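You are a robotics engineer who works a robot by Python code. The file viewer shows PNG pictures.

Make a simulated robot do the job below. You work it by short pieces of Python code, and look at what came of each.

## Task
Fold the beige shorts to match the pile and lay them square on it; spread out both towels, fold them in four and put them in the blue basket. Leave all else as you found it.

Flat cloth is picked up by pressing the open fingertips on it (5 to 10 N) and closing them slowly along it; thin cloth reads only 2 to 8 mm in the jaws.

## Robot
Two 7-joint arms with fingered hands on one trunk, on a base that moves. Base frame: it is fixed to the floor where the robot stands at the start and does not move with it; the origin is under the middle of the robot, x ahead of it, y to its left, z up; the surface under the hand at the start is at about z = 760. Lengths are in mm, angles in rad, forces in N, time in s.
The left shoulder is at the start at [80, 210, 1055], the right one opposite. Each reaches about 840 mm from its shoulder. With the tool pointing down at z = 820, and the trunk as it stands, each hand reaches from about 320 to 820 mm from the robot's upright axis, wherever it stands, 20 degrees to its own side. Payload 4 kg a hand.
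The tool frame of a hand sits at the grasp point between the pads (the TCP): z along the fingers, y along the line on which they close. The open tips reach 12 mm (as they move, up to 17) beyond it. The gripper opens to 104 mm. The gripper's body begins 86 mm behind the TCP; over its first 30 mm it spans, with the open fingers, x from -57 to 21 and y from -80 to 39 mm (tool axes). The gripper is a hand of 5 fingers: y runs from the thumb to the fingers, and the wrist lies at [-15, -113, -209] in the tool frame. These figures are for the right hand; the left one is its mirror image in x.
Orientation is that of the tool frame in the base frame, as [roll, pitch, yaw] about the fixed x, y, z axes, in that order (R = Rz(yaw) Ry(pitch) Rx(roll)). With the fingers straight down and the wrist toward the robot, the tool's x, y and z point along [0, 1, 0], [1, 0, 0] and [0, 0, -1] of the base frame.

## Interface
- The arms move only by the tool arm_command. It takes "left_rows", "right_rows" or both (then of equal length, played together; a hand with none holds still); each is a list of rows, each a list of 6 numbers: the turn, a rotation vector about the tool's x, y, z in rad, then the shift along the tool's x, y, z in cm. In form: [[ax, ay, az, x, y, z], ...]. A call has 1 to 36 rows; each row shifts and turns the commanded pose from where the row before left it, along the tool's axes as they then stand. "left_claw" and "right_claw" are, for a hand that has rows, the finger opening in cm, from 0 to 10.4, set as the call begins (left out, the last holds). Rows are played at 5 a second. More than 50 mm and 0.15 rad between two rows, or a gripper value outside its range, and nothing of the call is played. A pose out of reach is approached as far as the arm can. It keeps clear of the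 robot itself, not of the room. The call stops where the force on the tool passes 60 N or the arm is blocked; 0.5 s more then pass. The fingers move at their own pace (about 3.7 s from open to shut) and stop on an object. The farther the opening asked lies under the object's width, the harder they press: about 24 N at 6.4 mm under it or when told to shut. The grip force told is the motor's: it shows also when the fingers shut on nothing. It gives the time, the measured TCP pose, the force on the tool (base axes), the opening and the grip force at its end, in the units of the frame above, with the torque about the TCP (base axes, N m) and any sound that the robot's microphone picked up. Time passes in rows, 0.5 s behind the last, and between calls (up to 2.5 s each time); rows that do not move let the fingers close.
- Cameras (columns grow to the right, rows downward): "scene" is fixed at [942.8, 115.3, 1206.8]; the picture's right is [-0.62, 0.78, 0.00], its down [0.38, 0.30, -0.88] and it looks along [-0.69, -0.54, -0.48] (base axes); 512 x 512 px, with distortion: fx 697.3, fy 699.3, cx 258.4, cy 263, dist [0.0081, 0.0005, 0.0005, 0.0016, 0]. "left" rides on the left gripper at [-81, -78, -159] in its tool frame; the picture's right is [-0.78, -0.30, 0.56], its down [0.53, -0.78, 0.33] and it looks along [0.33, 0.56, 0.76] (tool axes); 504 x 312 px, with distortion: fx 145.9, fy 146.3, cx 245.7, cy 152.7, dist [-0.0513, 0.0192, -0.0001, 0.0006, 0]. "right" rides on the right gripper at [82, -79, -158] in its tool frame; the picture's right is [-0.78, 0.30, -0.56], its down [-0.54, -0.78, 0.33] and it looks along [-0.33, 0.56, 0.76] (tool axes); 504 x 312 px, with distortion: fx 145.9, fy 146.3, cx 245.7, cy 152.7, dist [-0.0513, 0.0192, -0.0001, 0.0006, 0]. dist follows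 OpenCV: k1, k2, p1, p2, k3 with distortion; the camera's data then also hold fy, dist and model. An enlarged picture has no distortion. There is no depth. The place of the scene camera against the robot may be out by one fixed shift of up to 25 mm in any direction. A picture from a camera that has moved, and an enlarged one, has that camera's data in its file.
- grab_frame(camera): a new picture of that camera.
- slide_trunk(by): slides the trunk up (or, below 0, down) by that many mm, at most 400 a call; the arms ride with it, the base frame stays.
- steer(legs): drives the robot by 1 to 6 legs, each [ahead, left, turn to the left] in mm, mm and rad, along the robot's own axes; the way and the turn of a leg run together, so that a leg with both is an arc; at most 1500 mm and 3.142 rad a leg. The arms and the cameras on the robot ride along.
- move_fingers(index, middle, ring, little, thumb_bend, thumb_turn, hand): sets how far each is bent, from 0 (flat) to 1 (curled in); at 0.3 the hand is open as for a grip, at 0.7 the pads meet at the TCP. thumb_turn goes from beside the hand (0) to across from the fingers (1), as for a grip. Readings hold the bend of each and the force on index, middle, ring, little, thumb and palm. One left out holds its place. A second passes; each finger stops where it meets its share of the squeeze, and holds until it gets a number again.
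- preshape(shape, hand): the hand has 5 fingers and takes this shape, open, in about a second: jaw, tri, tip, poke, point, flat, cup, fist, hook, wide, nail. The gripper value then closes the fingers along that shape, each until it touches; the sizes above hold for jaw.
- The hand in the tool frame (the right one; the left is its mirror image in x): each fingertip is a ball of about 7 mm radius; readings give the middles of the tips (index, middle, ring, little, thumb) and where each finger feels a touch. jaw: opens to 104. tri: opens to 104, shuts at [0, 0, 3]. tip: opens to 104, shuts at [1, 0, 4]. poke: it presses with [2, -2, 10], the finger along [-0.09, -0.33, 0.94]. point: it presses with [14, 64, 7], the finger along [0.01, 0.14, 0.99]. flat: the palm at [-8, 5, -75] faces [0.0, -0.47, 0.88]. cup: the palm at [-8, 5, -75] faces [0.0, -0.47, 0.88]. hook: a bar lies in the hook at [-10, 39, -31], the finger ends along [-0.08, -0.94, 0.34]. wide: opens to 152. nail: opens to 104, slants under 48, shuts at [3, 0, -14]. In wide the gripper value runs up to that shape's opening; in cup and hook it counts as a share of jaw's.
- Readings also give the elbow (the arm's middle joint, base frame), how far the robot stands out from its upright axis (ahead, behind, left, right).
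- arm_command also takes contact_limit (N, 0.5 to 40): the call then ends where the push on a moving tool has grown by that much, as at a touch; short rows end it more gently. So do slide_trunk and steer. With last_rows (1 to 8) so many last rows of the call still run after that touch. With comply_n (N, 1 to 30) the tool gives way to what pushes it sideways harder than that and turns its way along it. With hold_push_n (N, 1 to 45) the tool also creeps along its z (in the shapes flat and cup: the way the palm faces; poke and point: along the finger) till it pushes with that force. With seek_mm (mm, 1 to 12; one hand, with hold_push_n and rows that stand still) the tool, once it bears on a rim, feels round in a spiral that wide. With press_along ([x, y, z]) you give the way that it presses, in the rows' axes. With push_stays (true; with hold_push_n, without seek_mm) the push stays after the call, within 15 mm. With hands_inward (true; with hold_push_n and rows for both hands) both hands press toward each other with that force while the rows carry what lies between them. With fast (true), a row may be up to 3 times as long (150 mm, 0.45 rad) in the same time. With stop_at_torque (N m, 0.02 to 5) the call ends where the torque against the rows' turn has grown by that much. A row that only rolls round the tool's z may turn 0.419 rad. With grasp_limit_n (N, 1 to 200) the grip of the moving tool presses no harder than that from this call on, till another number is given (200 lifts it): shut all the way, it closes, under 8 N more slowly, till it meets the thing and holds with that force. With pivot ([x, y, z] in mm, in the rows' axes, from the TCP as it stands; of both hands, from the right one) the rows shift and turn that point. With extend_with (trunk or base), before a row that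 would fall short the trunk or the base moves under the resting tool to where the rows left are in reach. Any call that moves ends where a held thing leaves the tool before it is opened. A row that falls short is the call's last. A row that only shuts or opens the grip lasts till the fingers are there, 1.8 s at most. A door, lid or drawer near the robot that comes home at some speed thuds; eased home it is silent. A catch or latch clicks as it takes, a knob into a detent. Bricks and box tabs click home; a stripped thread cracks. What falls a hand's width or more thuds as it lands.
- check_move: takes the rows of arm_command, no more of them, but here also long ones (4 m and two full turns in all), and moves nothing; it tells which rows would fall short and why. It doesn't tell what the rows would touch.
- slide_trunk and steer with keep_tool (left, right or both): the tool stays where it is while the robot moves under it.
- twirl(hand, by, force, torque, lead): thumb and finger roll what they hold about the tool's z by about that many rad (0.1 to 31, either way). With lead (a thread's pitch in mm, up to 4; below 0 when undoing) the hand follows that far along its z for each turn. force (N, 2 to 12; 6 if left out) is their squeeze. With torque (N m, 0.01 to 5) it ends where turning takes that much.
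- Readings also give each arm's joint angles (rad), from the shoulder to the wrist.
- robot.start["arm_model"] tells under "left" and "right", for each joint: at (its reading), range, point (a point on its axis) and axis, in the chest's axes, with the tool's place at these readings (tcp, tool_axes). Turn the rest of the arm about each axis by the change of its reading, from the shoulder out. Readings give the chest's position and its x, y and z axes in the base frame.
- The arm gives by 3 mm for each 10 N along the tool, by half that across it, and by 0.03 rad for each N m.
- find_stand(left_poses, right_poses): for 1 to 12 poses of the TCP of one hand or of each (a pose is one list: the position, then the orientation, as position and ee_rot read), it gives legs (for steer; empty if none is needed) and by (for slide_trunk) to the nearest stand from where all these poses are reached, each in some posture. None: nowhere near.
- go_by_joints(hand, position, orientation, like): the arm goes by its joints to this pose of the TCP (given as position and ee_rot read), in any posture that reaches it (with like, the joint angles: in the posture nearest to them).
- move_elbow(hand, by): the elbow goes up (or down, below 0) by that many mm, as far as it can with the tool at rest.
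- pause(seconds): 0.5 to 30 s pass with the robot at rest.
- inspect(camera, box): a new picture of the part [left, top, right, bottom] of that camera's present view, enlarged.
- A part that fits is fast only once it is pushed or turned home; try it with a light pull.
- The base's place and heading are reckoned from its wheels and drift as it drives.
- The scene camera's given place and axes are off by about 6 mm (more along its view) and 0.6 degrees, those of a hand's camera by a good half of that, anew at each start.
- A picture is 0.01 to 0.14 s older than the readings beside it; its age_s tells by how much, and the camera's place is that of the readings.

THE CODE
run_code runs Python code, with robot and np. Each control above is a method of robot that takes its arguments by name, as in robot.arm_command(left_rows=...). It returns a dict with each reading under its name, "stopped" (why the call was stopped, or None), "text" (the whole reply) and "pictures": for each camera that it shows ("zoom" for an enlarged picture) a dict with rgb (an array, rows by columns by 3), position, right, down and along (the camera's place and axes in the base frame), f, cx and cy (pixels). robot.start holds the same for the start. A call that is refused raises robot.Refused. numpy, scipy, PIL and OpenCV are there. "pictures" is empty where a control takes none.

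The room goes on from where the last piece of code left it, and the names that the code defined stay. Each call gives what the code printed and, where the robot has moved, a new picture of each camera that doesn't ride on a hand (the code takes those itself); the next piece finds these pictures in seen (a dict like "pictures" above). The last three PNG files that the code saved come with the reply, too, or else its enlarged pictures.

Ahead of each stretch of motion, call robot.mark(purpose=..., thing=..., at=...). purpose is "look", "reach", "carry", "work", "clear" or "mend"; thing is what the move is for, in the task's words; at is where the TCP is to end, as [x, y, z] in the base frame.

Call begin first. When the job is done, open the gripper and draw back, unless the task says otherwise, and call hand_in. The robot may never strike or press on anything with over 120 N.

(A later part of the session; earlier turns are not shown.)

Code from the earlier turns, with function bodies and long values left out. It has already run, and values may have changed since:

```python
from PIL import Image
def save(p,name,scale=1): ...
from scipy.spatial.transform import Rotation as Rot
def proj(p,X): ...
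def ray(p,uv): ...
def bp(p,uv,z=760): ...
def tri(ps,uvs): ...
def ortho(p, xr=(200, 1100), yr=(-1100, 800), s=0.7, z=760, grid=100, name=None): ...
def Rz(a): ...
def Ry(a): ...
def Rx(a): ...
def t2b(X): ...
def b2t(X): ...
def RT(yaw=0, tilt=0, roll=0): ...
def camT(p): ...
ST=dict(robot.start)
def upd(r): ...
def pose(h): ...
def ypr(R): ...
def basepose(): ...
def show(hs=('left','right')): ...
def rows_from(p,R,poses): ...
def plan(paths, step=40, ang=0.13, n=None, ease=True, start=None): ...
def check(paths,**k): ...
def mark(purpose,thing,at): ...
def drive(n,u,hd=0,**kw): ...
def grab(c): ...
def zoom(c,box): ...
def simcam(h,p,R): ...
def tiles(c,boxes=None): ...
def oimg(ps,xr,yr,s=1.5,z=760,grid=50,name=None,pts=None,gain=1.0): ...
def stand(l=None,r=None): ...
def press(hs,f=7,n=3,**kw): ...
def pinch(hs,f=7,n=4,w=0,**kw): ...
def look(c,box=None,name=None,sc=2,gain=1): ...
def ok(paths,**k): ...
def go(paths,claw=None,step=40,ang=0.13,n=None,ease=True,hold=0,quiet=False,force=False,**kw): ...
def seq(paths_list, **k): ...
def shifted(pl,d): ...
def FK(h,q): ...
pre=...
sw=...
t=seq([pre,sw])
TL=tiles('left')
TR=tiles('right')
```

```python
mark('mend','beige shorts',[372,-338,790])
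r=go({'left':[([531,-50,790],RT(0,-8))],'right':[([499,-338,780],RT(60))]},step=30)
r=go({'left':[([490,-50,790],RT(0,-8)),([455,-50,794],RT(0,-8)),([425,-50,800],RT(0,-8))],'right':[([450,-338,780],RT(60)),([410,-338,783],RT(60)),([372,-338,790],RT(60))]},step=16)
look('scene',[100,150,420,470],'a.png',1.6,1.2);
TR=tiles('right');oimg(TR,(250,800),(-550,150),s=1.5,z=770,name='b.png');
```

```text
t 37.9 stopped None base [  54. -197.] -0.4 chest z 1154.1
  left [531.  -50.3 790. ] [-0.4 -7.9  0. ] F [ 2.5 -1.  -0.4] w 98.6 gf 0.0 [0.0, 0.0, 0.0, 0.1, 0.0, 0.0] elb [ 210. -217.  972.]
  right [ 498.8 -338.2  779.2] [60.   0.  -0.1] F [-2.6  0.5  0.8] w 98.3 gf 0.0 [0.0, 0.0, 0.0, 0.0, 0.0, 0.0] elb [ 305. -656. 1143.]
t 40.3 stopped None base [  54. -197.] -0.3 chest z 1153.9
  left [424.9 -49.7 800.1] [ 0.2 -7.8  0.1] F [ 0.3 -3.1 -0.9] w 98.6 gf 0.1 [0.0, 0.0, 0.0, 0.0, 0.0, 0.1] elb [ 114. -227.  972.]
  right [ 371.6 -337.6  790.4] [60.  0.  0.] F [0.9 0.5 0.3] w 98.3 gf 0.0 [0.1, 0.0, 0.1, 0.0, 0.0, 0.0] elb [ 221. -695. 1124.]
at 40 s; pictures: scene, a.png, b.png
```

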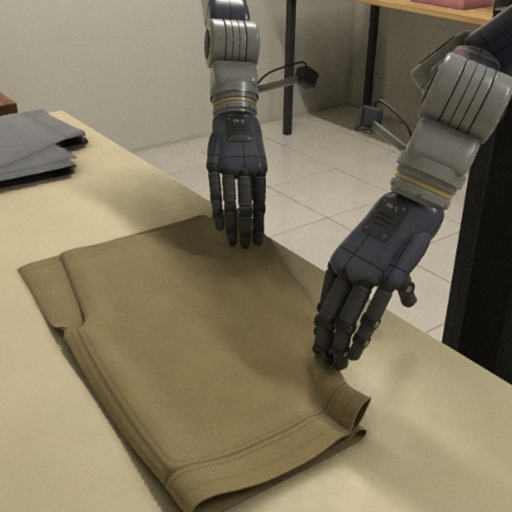

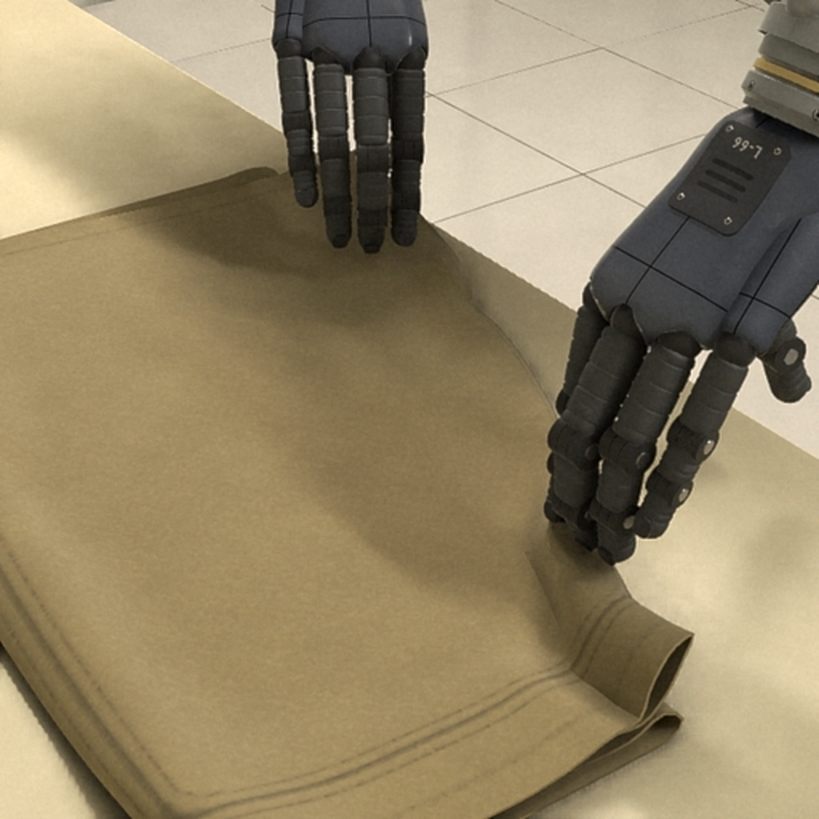

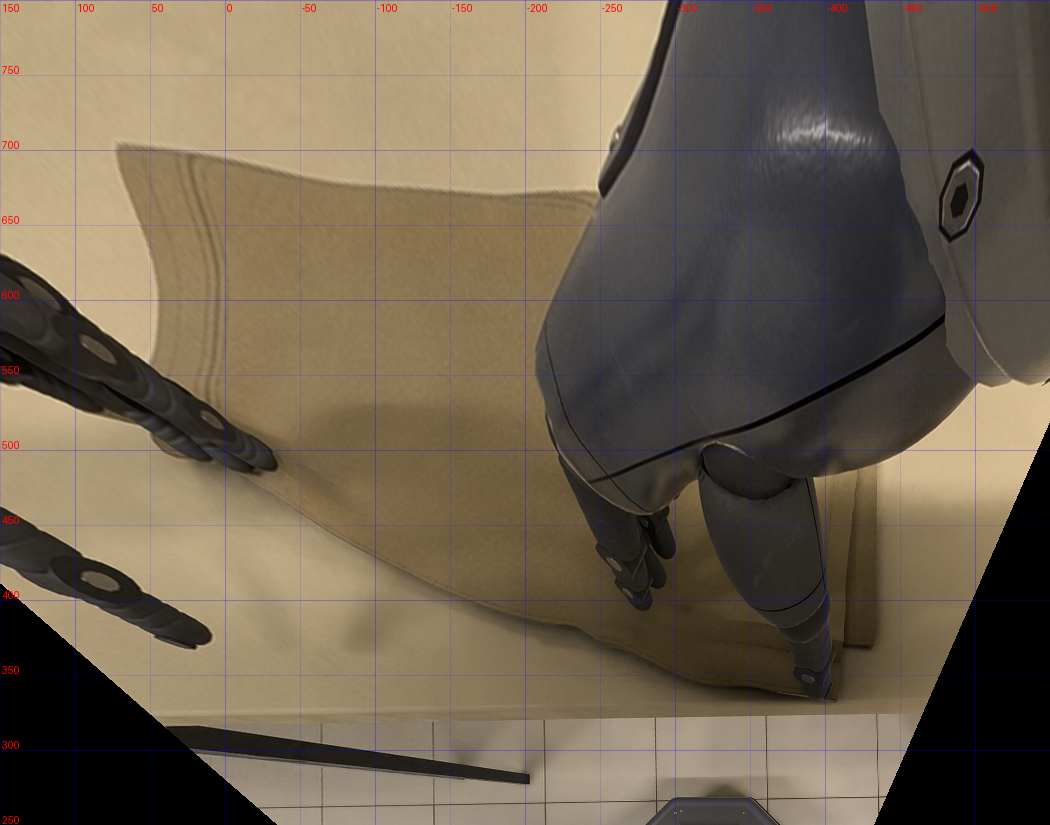

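```python
def emu(pl,n,u,hd,dz=0):
    p0,h0=basepose(); M=Rz(h0-np.radians(hd))
    return {h:[(M@(np.asarray(p,float)-[n,u,dz])+[p0[0],p0[1],0],M@R) for p,R in w] for h,w in pl.items()}
def seq(paths_list,**k):
    hs=paths_list[0].keys(); rows={}
    for h in hs:
        W=[w for pl in paths_list for w in pl[h]]
        rows[h]=rows_from(*pose(h),W)
    r=robot.check_move(**{h+'_rows':v for h,v in rows.items()}); return r['text'].split('fingertips')[0].replace('\nleft','').replace('\nright','')
up={'left':[([440,-55,860],RT(0,-4))],'right':[([400,-338,855],RT(60))]}
for rl in (0,6):
 for st in [(190,-370,45),(150,-370,40),(220,-420,55)]:
  pre={'left':[([525,15,870],RT(60,0,-rl))],'right':[([662,15,870],RT(120,0,rl))]}
  dn={'left':[([525,15,772],RT(60,0,-rl))],'right':[([662,15,772],RT(120,0,rl))]}
  print(rl,st,seq([up,emu(pre,*st),emu(dn,*st)]))
print(RT(0,0,6)[:,2])
```

```text
0 (190, -370, 45) every row is in reach 
0 (150, -370, 40) every row is in reach 
0 (220, -420, 55) every row is in reach 
6 (190, -370, 45) every row is in reach 
6 (150, -370, 40) right hand would fall short: row 3 (row 3: joint 4 at its end (1 is at the shoulder); short by 8.0 mm and 0.0 rad; the last pose is in reach with the trunk moved by -50.0 mm; with extend_with the robot looks for a place from which the rows are in reach) 
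6 (220, -420, 55) every row is in reach 
[ 0.          0.10452846 -0.9945219 ]
at 40 s; pictures: scene
```

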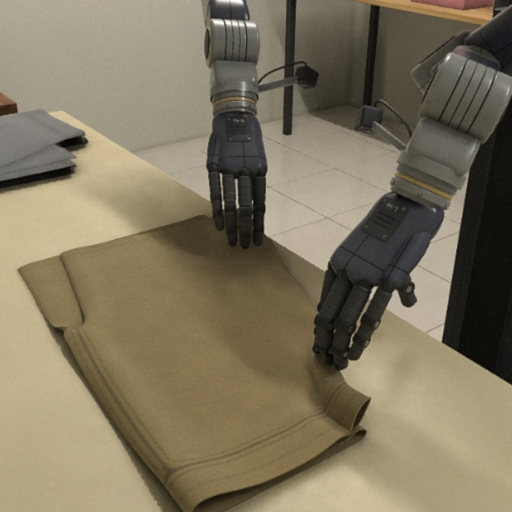

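```python
st=(200,-370,45)
pre={'left':[([525,15,865],RT(60,0,-5))],'right':[([662,15,865],RT(120,0,5))]}
e=emu(pre,*st)
mark('reach','beige shorts',[662,15,865])
r=go({h:up[h]+e[h] for h in up},claw={'left':4.6,'right':4.6})
r=drive(*st)
TL=tiles('left');TR=tiles('right')
oimg(TL,(400,800),(-250,150),s=2.2,z=768,name='a.png',grid=25);
oimg(TR,(400,800),(-250,150),s=2.2,z=768,name='b.png',grid=25);
print(TL[0]['position'],TR[0]['position'])
```

```text
t 43.1 stopped None base [  54. -197.] -0.4 chest z 1153.3
  left [ 556.4 -157.1  865.2] [14.8 -0.5 -4.9] F [ 1.4 -1.6 -0.5] w 45.9 gf 0.1 [0.0, 0.0, 0.1, 0.1, 0.0, 0.0] elb [ 161. -259. 1026.]
  right [ 653.3 -255.3  865.2] [74.6  0.   5.1] F [-2.   0.4 -1. ] w 45.4 gf 0.1 [0.1, 0.0, 0.0, 0.0, 0.1, 0.0] elb [ 405. -536. 1120.]
leg [  70.95  -221.334    0.792]
t 45.7 stopped None base [ 205. -371.] 45.5 chest z 1153.3
  left [524.5  16.  864.8] [60.6 -0.5 -5. ] F [ 0.2 -0.3  0.6] w 45.9 gf 0.2 [0.1, 0.0, 0.0, 0.0, 0.0, 0.0] elb [ 323. -340. 1025.]
  right [662.3  17.8 865.5] [ 1.204e+02 -1.000e-01  5.000e+00] F [-0.4 -0.2 -0.3] w 45.4 gf 0.0 [0.0, 0.0, 0.1, 0.0, 0.1, 0.0] elb [ 691. -357. 1120.]
[ 544.89467289  -84.72429084 1029.6       ] [ 643.45203704  -84.850669   1030.2       ]
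at 46 s; pictures: scene, a.png, b.png
```

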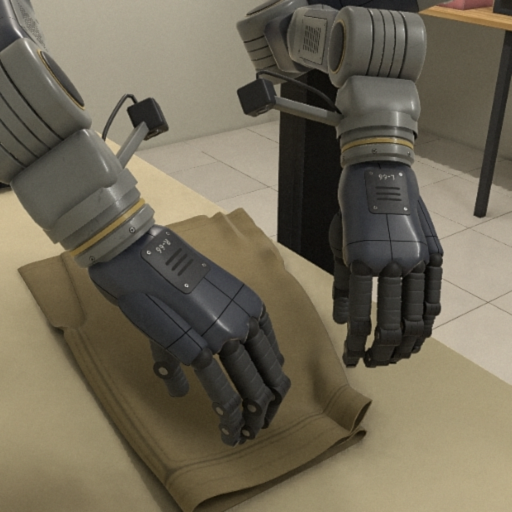

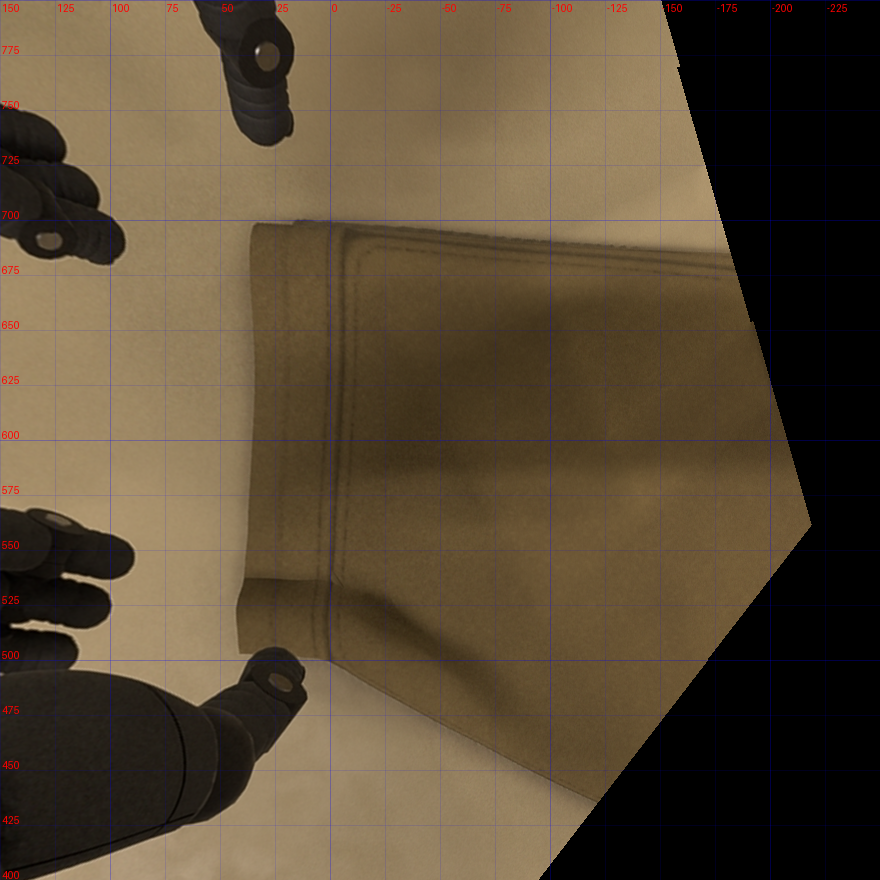

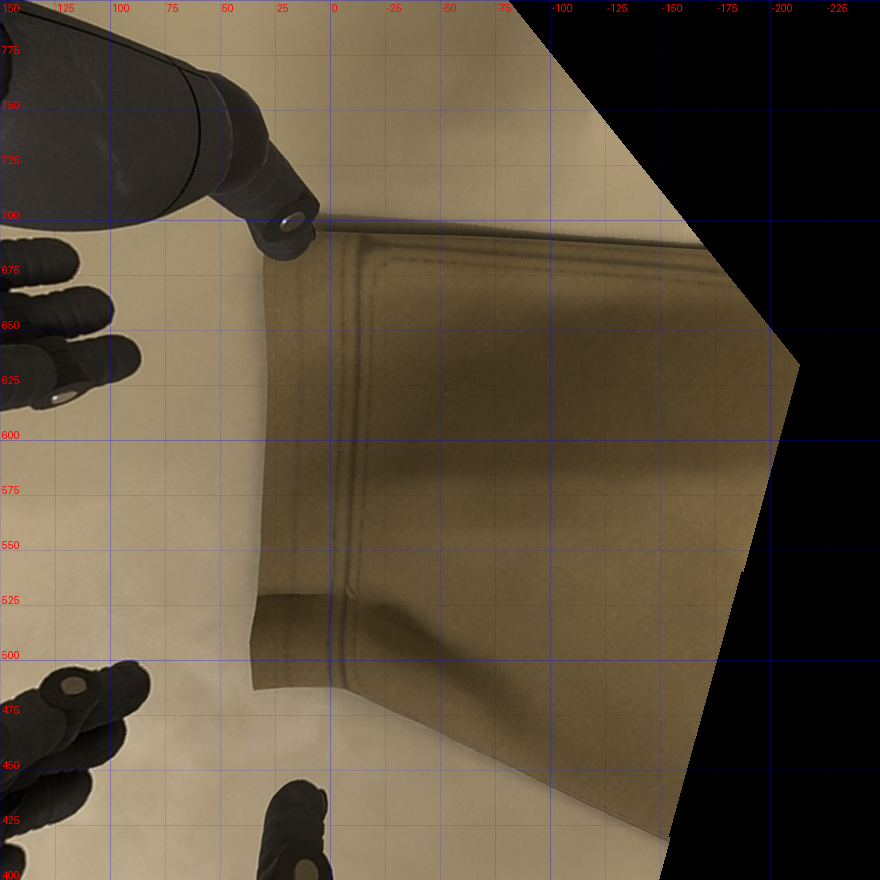

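```python
mark('reach','beige shorts',[660,8,773])
r=go({'left':[([530,10,800],RT(60,0,-5)),([530,10,774],RT(60,0,-5))],'right':[([660,8,800],RT(120,0,5)),([660,8,774],RT(120,0,5))]},step=25)
r=press(('left','right'),7,n=3)
look('scene',[150,300,420,512],'c.png',1.6,1.4);
r=pinch(('left','right'),7,n=3)
print(ST['left_fingertips'],ST['right_fingertips'])
look('scene',[150,300,420,512],'a.png',1.6,1.4);look('right',[100,120,300,260],'b.png',2,1.3);
```

```text
t 47.2 stopped None base [ 205. -371.] 45.5 chest z 1153.5
  left [530.5   9.9 775.5] [60.   0.2 -5. ] F [0.7 1.3 3.7] w 45.9 gf 0.1 [0.0, 0.0, 0.0, 0.0, 0.1, 0.0] elb [ 295. -334.  982.]
  right [660.6   7.8 775.8] [119.9  -0.    5.1] F [-0.8 -0.3  4.7] w 45.4 gf 0.1 [0.0, 0.0, 0.1, 0.0, 0.0, 0.0] elb [ 680. -355. 1070.]
t 48.0 stopped None base [ 205. -371.] 45.5 chest z 1153.4
  left [531.   10.  775.4] [60.1  0.4 -5. ] F [-0.5  1.1  7.4] w 44.5 gf 0.1 [0.0, 0.0, 0.0, 0.1, 0.1, 0.0] elb [ 295. -334.  981.]
  right [660.4   8.  775.5] [ 1.199e+02 -1.000e-01  5.000e+00] F [-1.8 -0.8  6.9] w 46.2 gf 0.0 [0.1, 0.0, 0.0, 0.0, 0.1, 0.1] elb [ 680. -354. 1070.]
t 51.1 stopped None base [ 205. -371.] 45.5 chest z 1153.4
  left [532.2   9.1 776.3] [60.   0.2 -5.1] F [ 3.9 -0.7  6.7] w 0.0 gf 23.0 [0.0, 0.1, 0.0, 0.0, 0.1, 0.0] elb [ 296. -334.  982.]
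  right [660.6   8.4 776.2] [119.9   0.3   5.1] F [ 0.  -1.2  9.5] w 0.0 gf 23.6 [0.0, 0.0, 0.0, 0.0, 0.0, 0.0] elb [ 680. -355. 1069.]
[[-7.2, 1.9, 4.3], [7.1, 1.3, 4.8], [27.0, 0.2, 0.2], [43.0, 1.3, -14.1], [-2.9, -14.7, 3.5]] [[5.6, -2.5, 1.6], [-8.2, 0.3, 4.1], [-27.3, 0.7, -0.2], [-43.5, 1.7, -11.8], [1.3, -10.8, 1.3]]
at 51 s; pictures: scene, c.png, a.png, b.png
```

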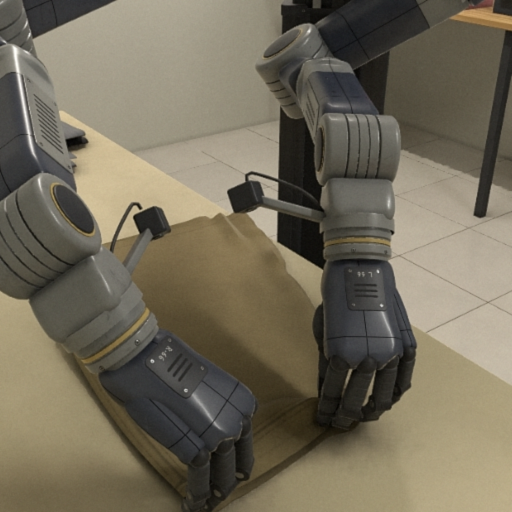

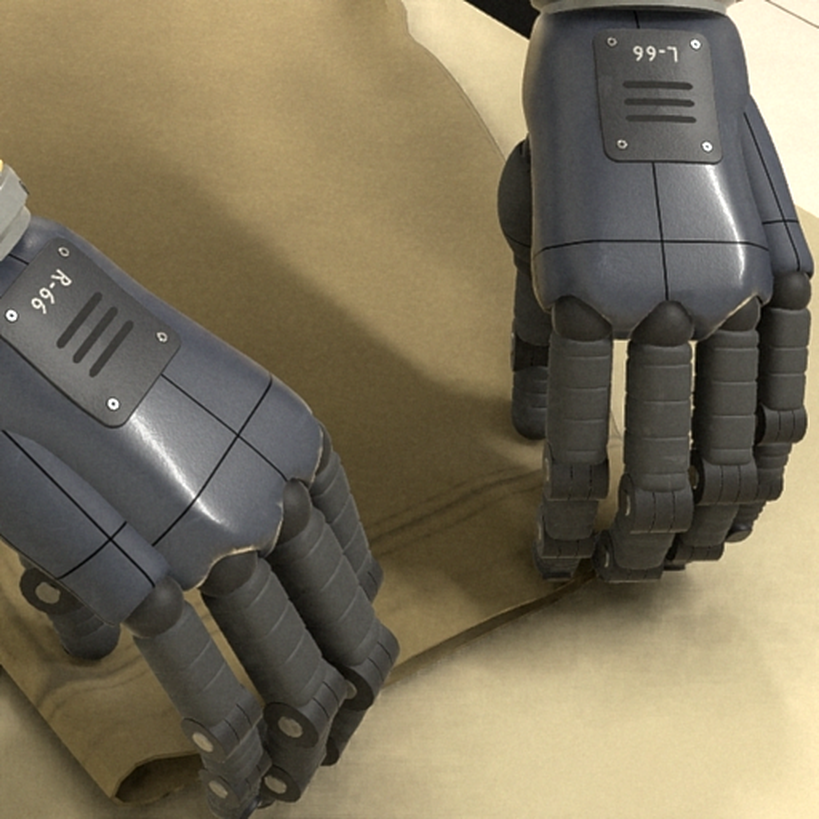

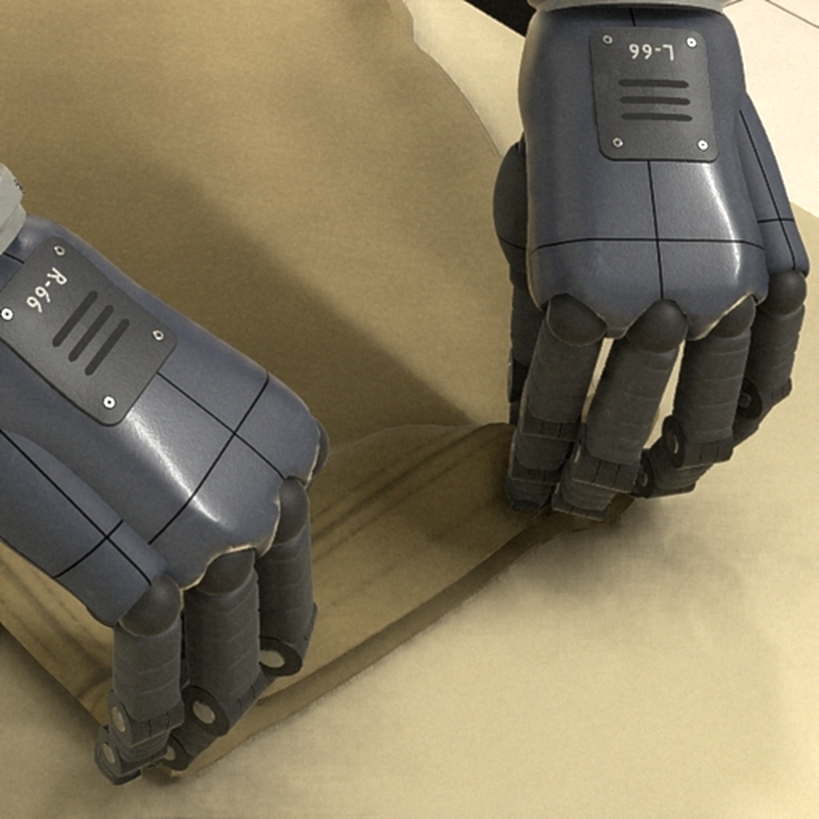

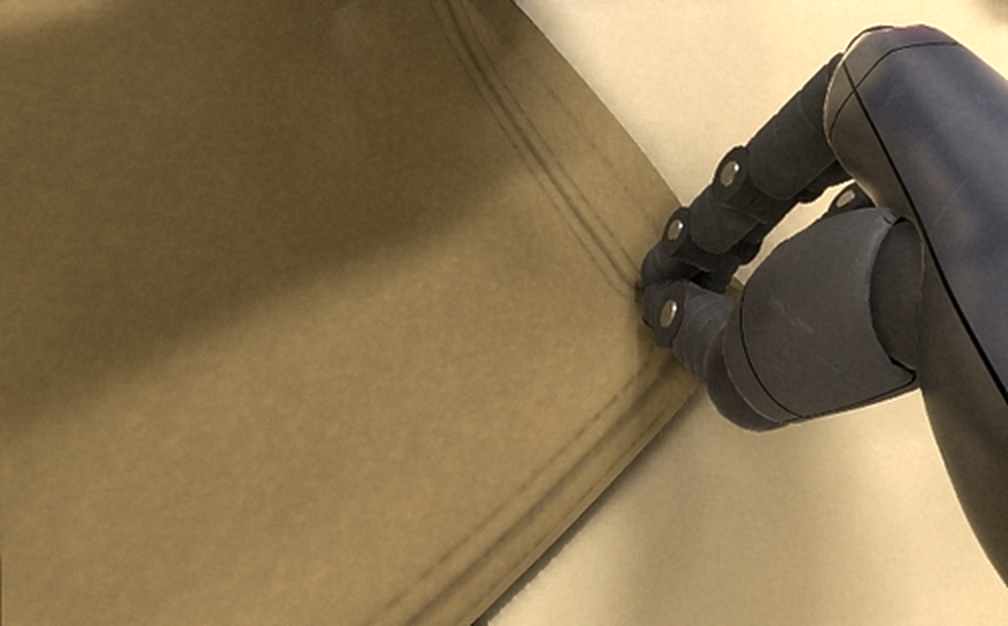

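```python
look('left',[180,110,380,250],'a.png',2,1.5);look('scene',[280,370,400,470],'b.png',1.8,2);look('left',[260,0,480,140],'c.png',2,1.5);
```

```text
at 51 s; pictures: a.png, b.png, c.png
```

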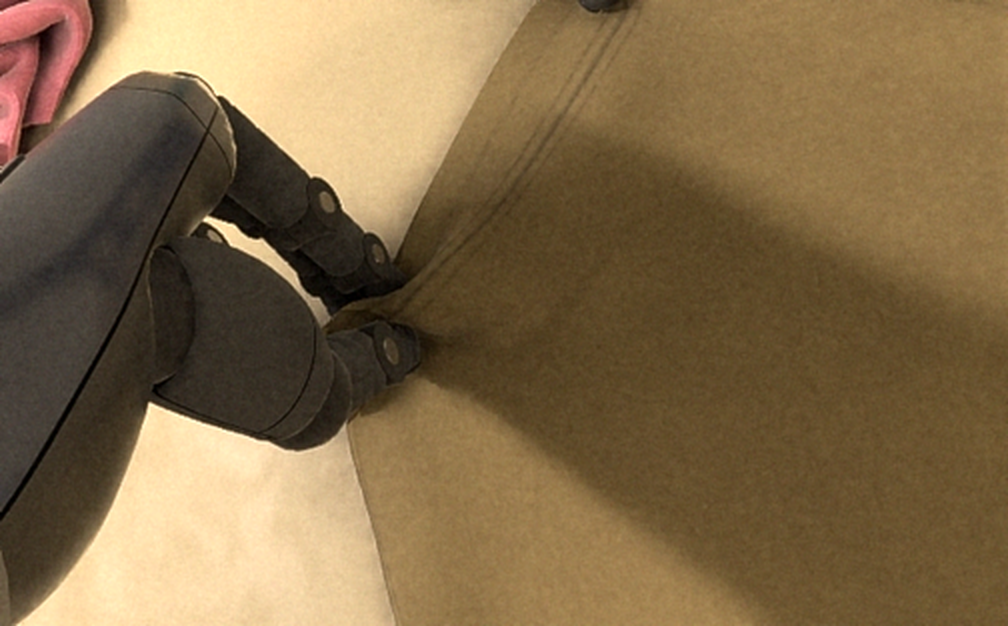

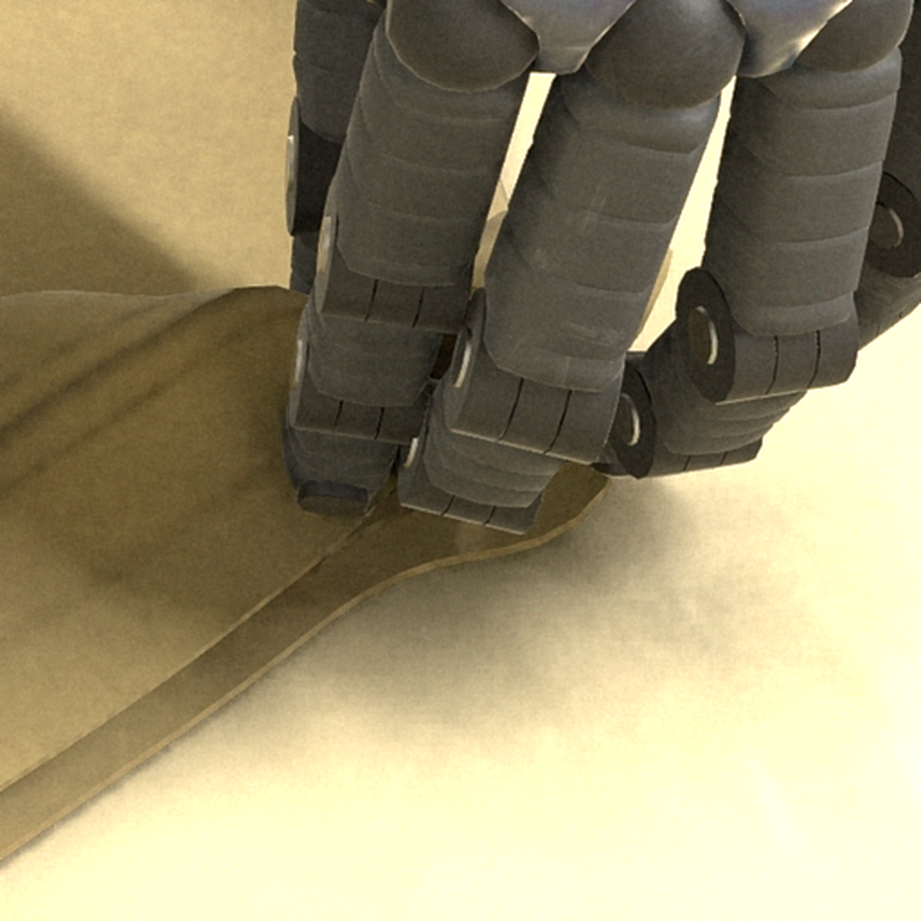

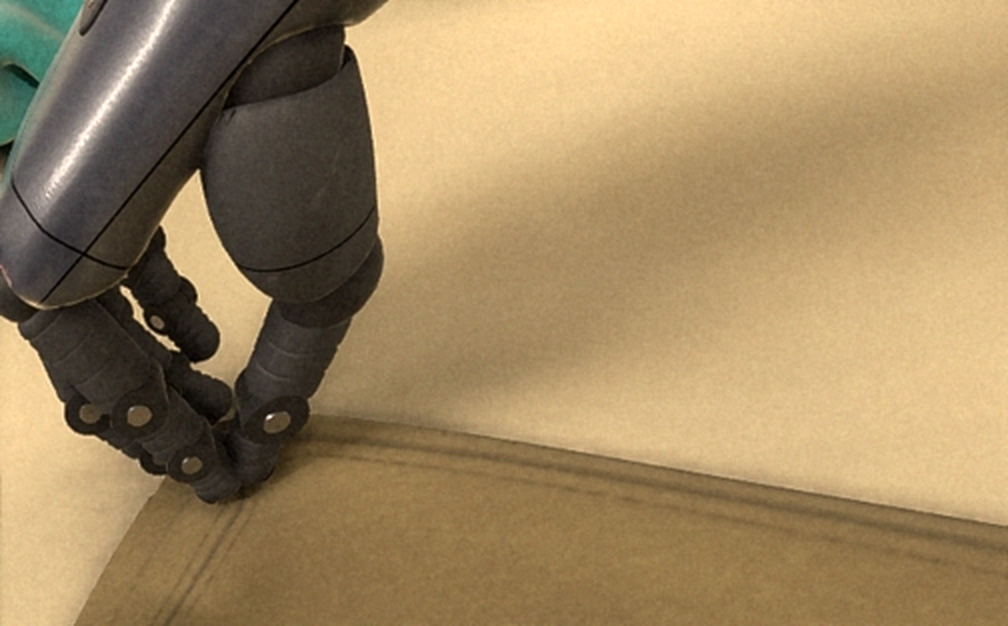

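```python
mark('mend','beige shorts',[654,2,775])
r=go({'right':[([658,5,795],RT(116,0,4))]},claw={'right':6.6},n=2,hold=6)
TRr=tiles('right',[[112,70,280,174],[112,140,280,244]]); oimg(TRr,(550,750),(-100,100),s=4,z=772,name='c.png',grid=25,gain=1.3);
```

```text
t 52.9 stopped None base [ 205. -371.] 45.5 chest z 1153.3
  right [658.2   3.9 791.5] [116.2  -0.2   4. ] F [-1.8 -1.8 -0.1] w 65.8 gf 0.1 [0.0, 0.0, 0.0, 0.0, 0.1, 0.0] elb [ 690. -371. 1083.]
at 53 s; pictures: scene, c.png
```

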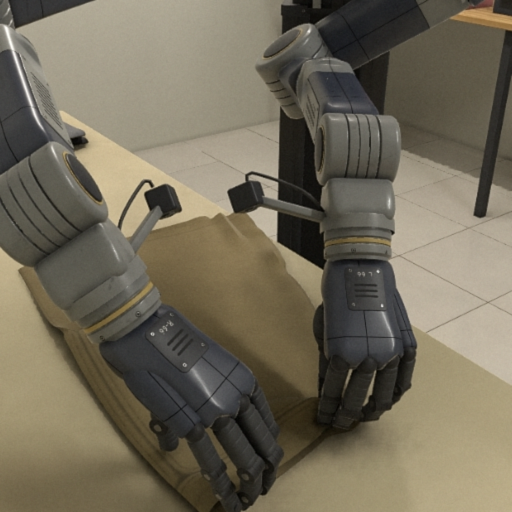

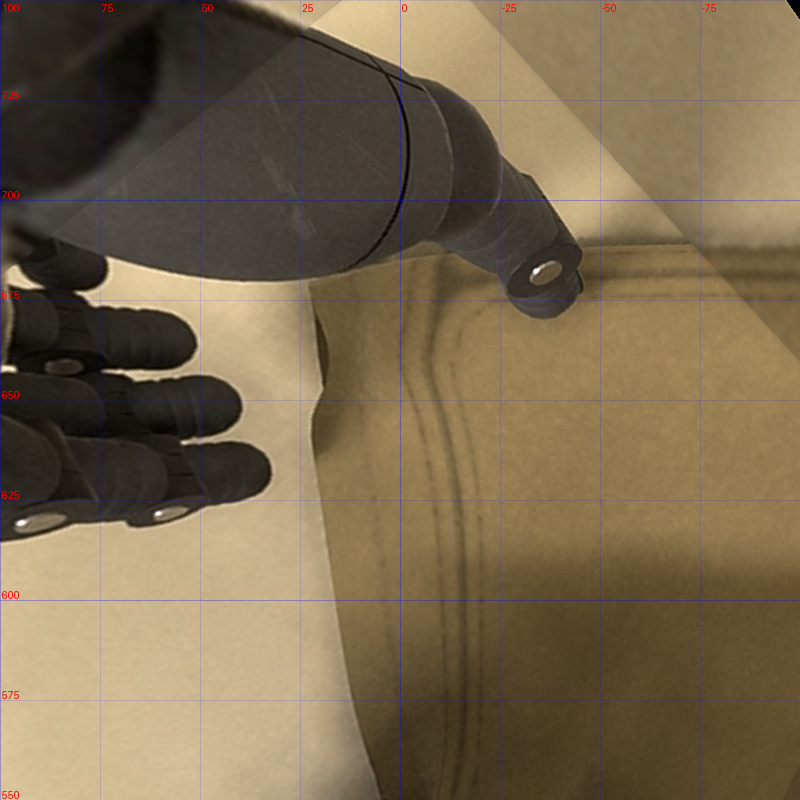

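```python
r=go({'right':[([653,-19,791],RT(114,0,3)),([652,-21,776],RT(114,0,3))]},step=15)
r=press(('right',),8,n=3)
r=pinch(('right',),8,n=4)
print(ST['right_fingertips'])
look('right',[150,120,330,250],'b.png',2,1.3);look('left',[260,0,480,140],'c.png',2,1.5);
```

```text
t 54.1 stopped None base [ 205. -371.] 45.5 chest z 1154.3
  right [651.8 -21.2 776.4] [1.143e+02 1.000e-01 2.900e+00] F [ 0.4 -2.1  3.1] w 65.8 gf 0.1 [0.0, 0.0, 0.0, 0.0, 0.1, 0.0] elb [ 697. -399. 1080.]
t 55.1 stopped None base [ 205. -371.] 45.5 chest z 1154.2
  right [651.6 -21.4 775.2] [114.3   0.2   2.9] F [-0.  -2.5  7.4] w 65.8 gf 0.1 [0.1, 0.0, 0.0, 0.0, 0.0, 0.0] elb [ 696. -400. 1078.]
t 59.2 stopped None base [ 205. -371.] 45.5 chest z 1154.3
  right [648.5 -19.3 777.7] [113.9   0.4   3.1] F [-3.8 -0.3 10.6] w 0.8 gf 24.2 [0.1, 0.0, 0.0, 0.0, 0.0, 0.1] elb [ 696. -399. 1079.]
[[6.4, 4.0, 3.5], [-6.0, 3.4, 4.5], [-28.3, -0.1, 1.3], [-43.1, 2.4, -13.0], [2.8, -15.8, 2.3]]
at 59 s; pictures: scene, b.png, c.png
```

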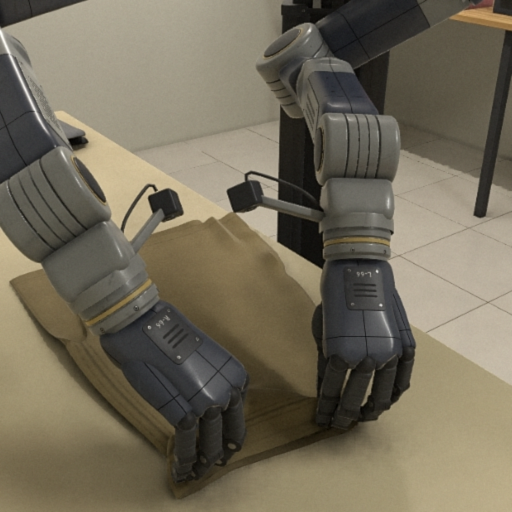

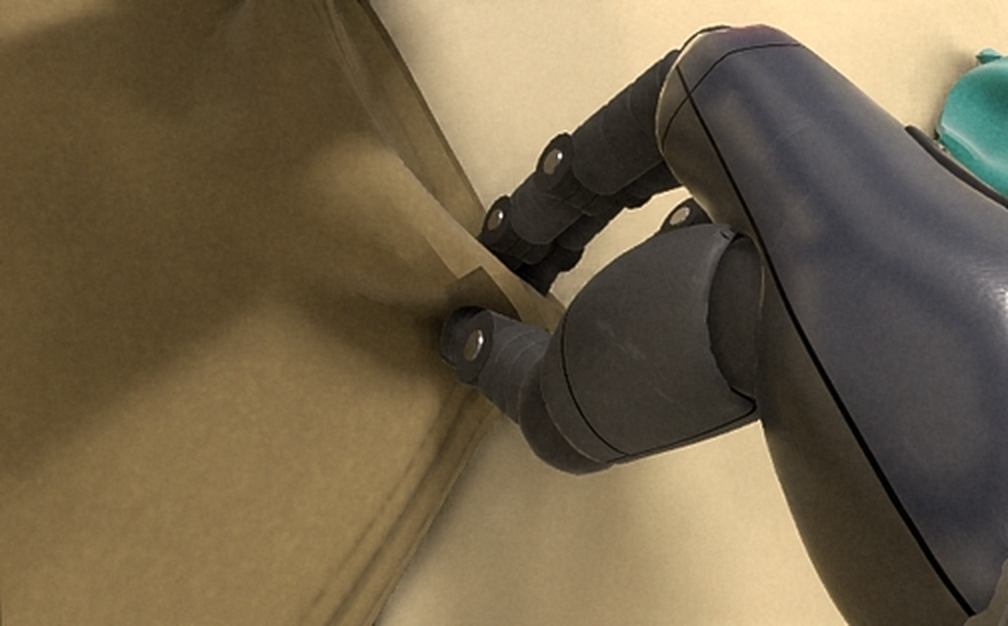

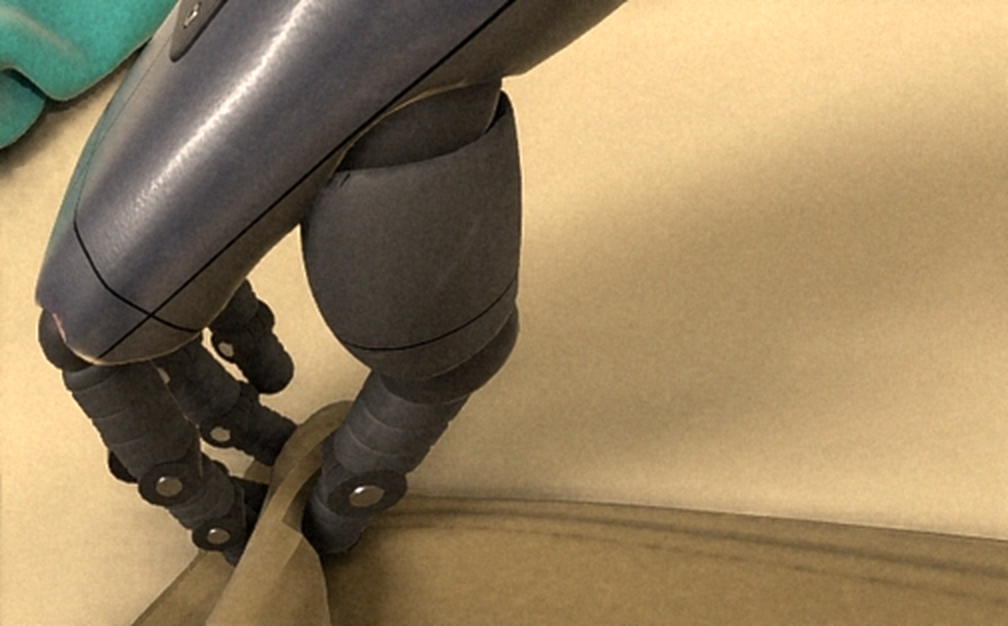

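```python
mark('carry','beige shorts',[652,-60,920])
r=go({'left':[([531,0,815],RT(60,0,-5)),([530,-55,925],RT(62,5,-5))],'right':[([650,-20,815],RT(114,0,3)),([652,-60,920],RT(116,5,5))]},step=25)
look('scene',[100,180,432,512],'a.png',1.8,1.4);
```

```text
t 61.3 stopped None base [ 205. -371.] 45.5 chest z 1153.4
  left [530.9 -54.5 921.1] [62.1  4.8 -4.8] F [ 5.6  1.5 -1.9] w 0.0 gf 24.0 [0.0, 0.0, 0.0, 0.1, 0.1, 0.1] elb [ 274. -393. 1037.]
  right [651.5 -61.4 914.1] [116.1   4.7   5. ] F [-6.  -1.9 -1.6] w 0.0 gf 24.0 [0.0, 0.0, 0.1, 0.0, 0.0, 0.0] elb [ 712. -463. 1139.]
at 62 s; pictures: scene, a.png
```

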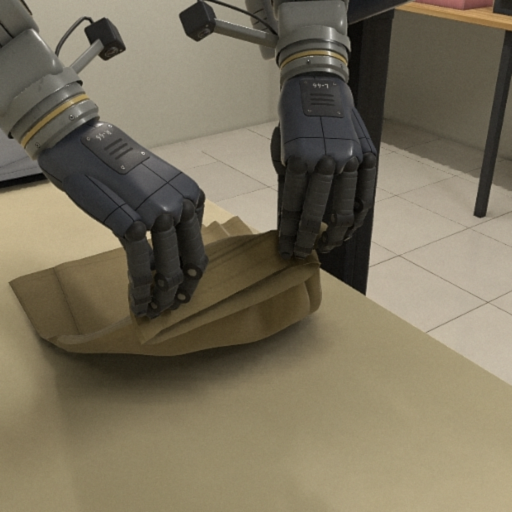

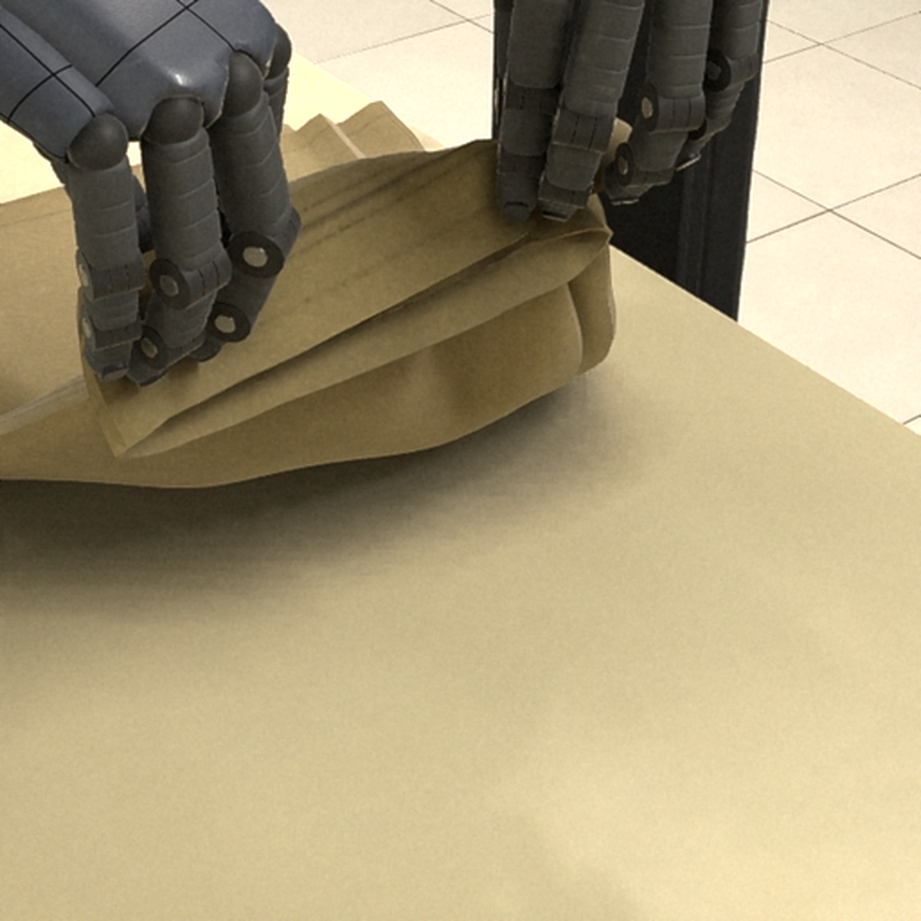

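```python
def pair(mid,yaw,tilt,s,toe=27,roll=5,dz=0):
    M=Rz(np.radians(yaw))@Ry(-np.radians(tilt)); mid=np.asarray(mid,float)
    return {'left':(mid+M@[0,s/2,dz/2],M@RT(-toe,0,-roll)),'right':(mid+M@[0,-s/2,-dz/2],M@RT(toe,0,roll))}
def pairs(L,**k):
    W=[pair(*a,**k) for a in L]; return {h:[w[h] for w in W] for h in ('left','right')}
mark('carry','beige shorts',[620,-60,1260])
r=upd(robot.slide_trunk(by=270)); show()
pth=pairs([([588,-50,1225],78,5,117),([580,-30,1250],62,5,117),([572,-5,1260],45.5,5,117)],dz=7)
r=go(pth,step=30,ang=0.11)
look('left');look('right');
```

```text
t 65.4 stopped None base [ 205. -371.] 45.5 chest z 1422.9
  left [ 531.8  -54.5 1189.9] [62.   4.8 -4.8] F [ 7.2 -0.6 -2.2] w 0.0 gf 23.7 [0.0, 0.0, 0.0, 0.0, 0.1, 0.0] elb [ 274. -394. 1308.]
  right [ 652.2  -61.  1182.9] [116.1   4.6   5.1] F [-4.5 -1.3  0. ] w 0.0 gf 24.0 [0.0, 0.1, 0.1, 0.0, 0.0, 0.0] elb [ 712. -463. 1411.]
t 68.4 stopped None base [ 205. -371.] 45.5 chest z 1423.1
  left [ 527.6   35.8 1264.8] [18.4  4.4 -2.8] F [ 4.1 -2.2 -3. ] w 0.0 gf 23.8 [0.1, 0.1, 0.1, 0.0, 0.0, 0.0] elb [ 392. -273. 1384.]
  right [ 615.6  -44.8 1257.5] [72.9  4.8  2.6] F [-3.5 -0.  -2.1] w 0.0 gf 23.9 [0.0, 0.0, 0.0, 0.0, 0.1, 0.1] elb [ 709. -446. 1378.]
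at 69 s; pictures: scene, left.png, right.png
```

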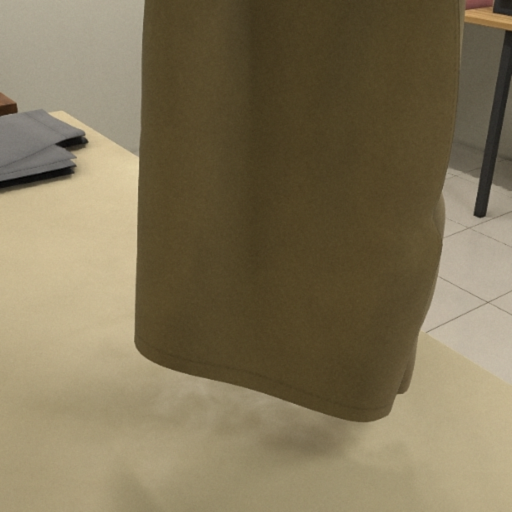

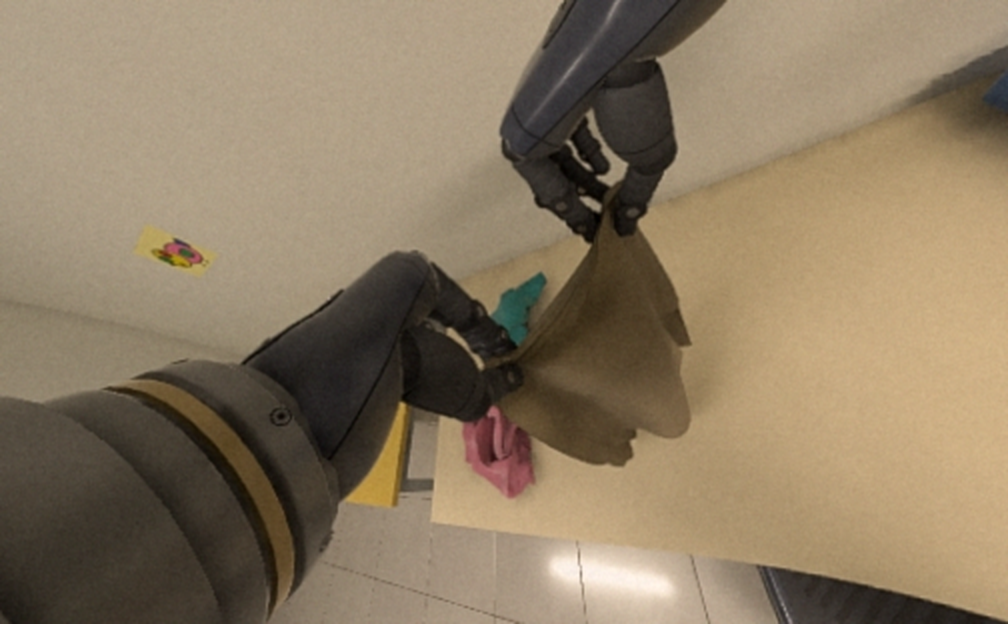

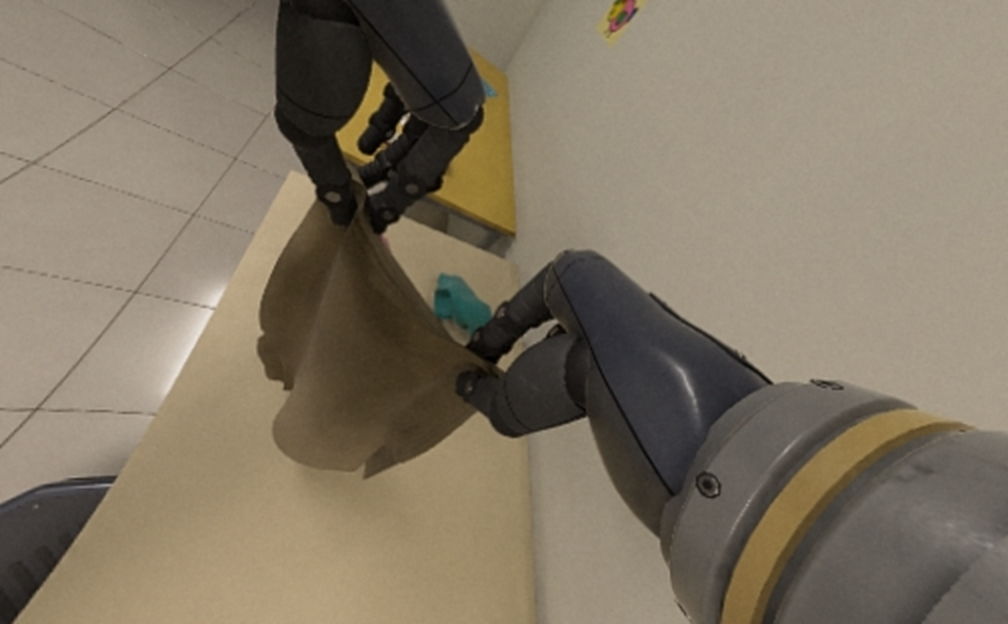

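```python
look('left',[230,90,370,250],'a.png',2,1.8);look('right',[110,90,270,250],'b.png',2,1.8);
TL=tiles('left');TR=tiles('right')
a=oimg(TL,(350,800),(-300,200),s=1.6,z=825,gain=1.5);b=oimg(TR,(350,800),(-300,200),s=1.6,z=825,gain=1.5)
Image.fromarray(np.hstack([a,b])).save('c.png')
```

```text
at 73 s; pictures: a.png, b.png, c.png
```

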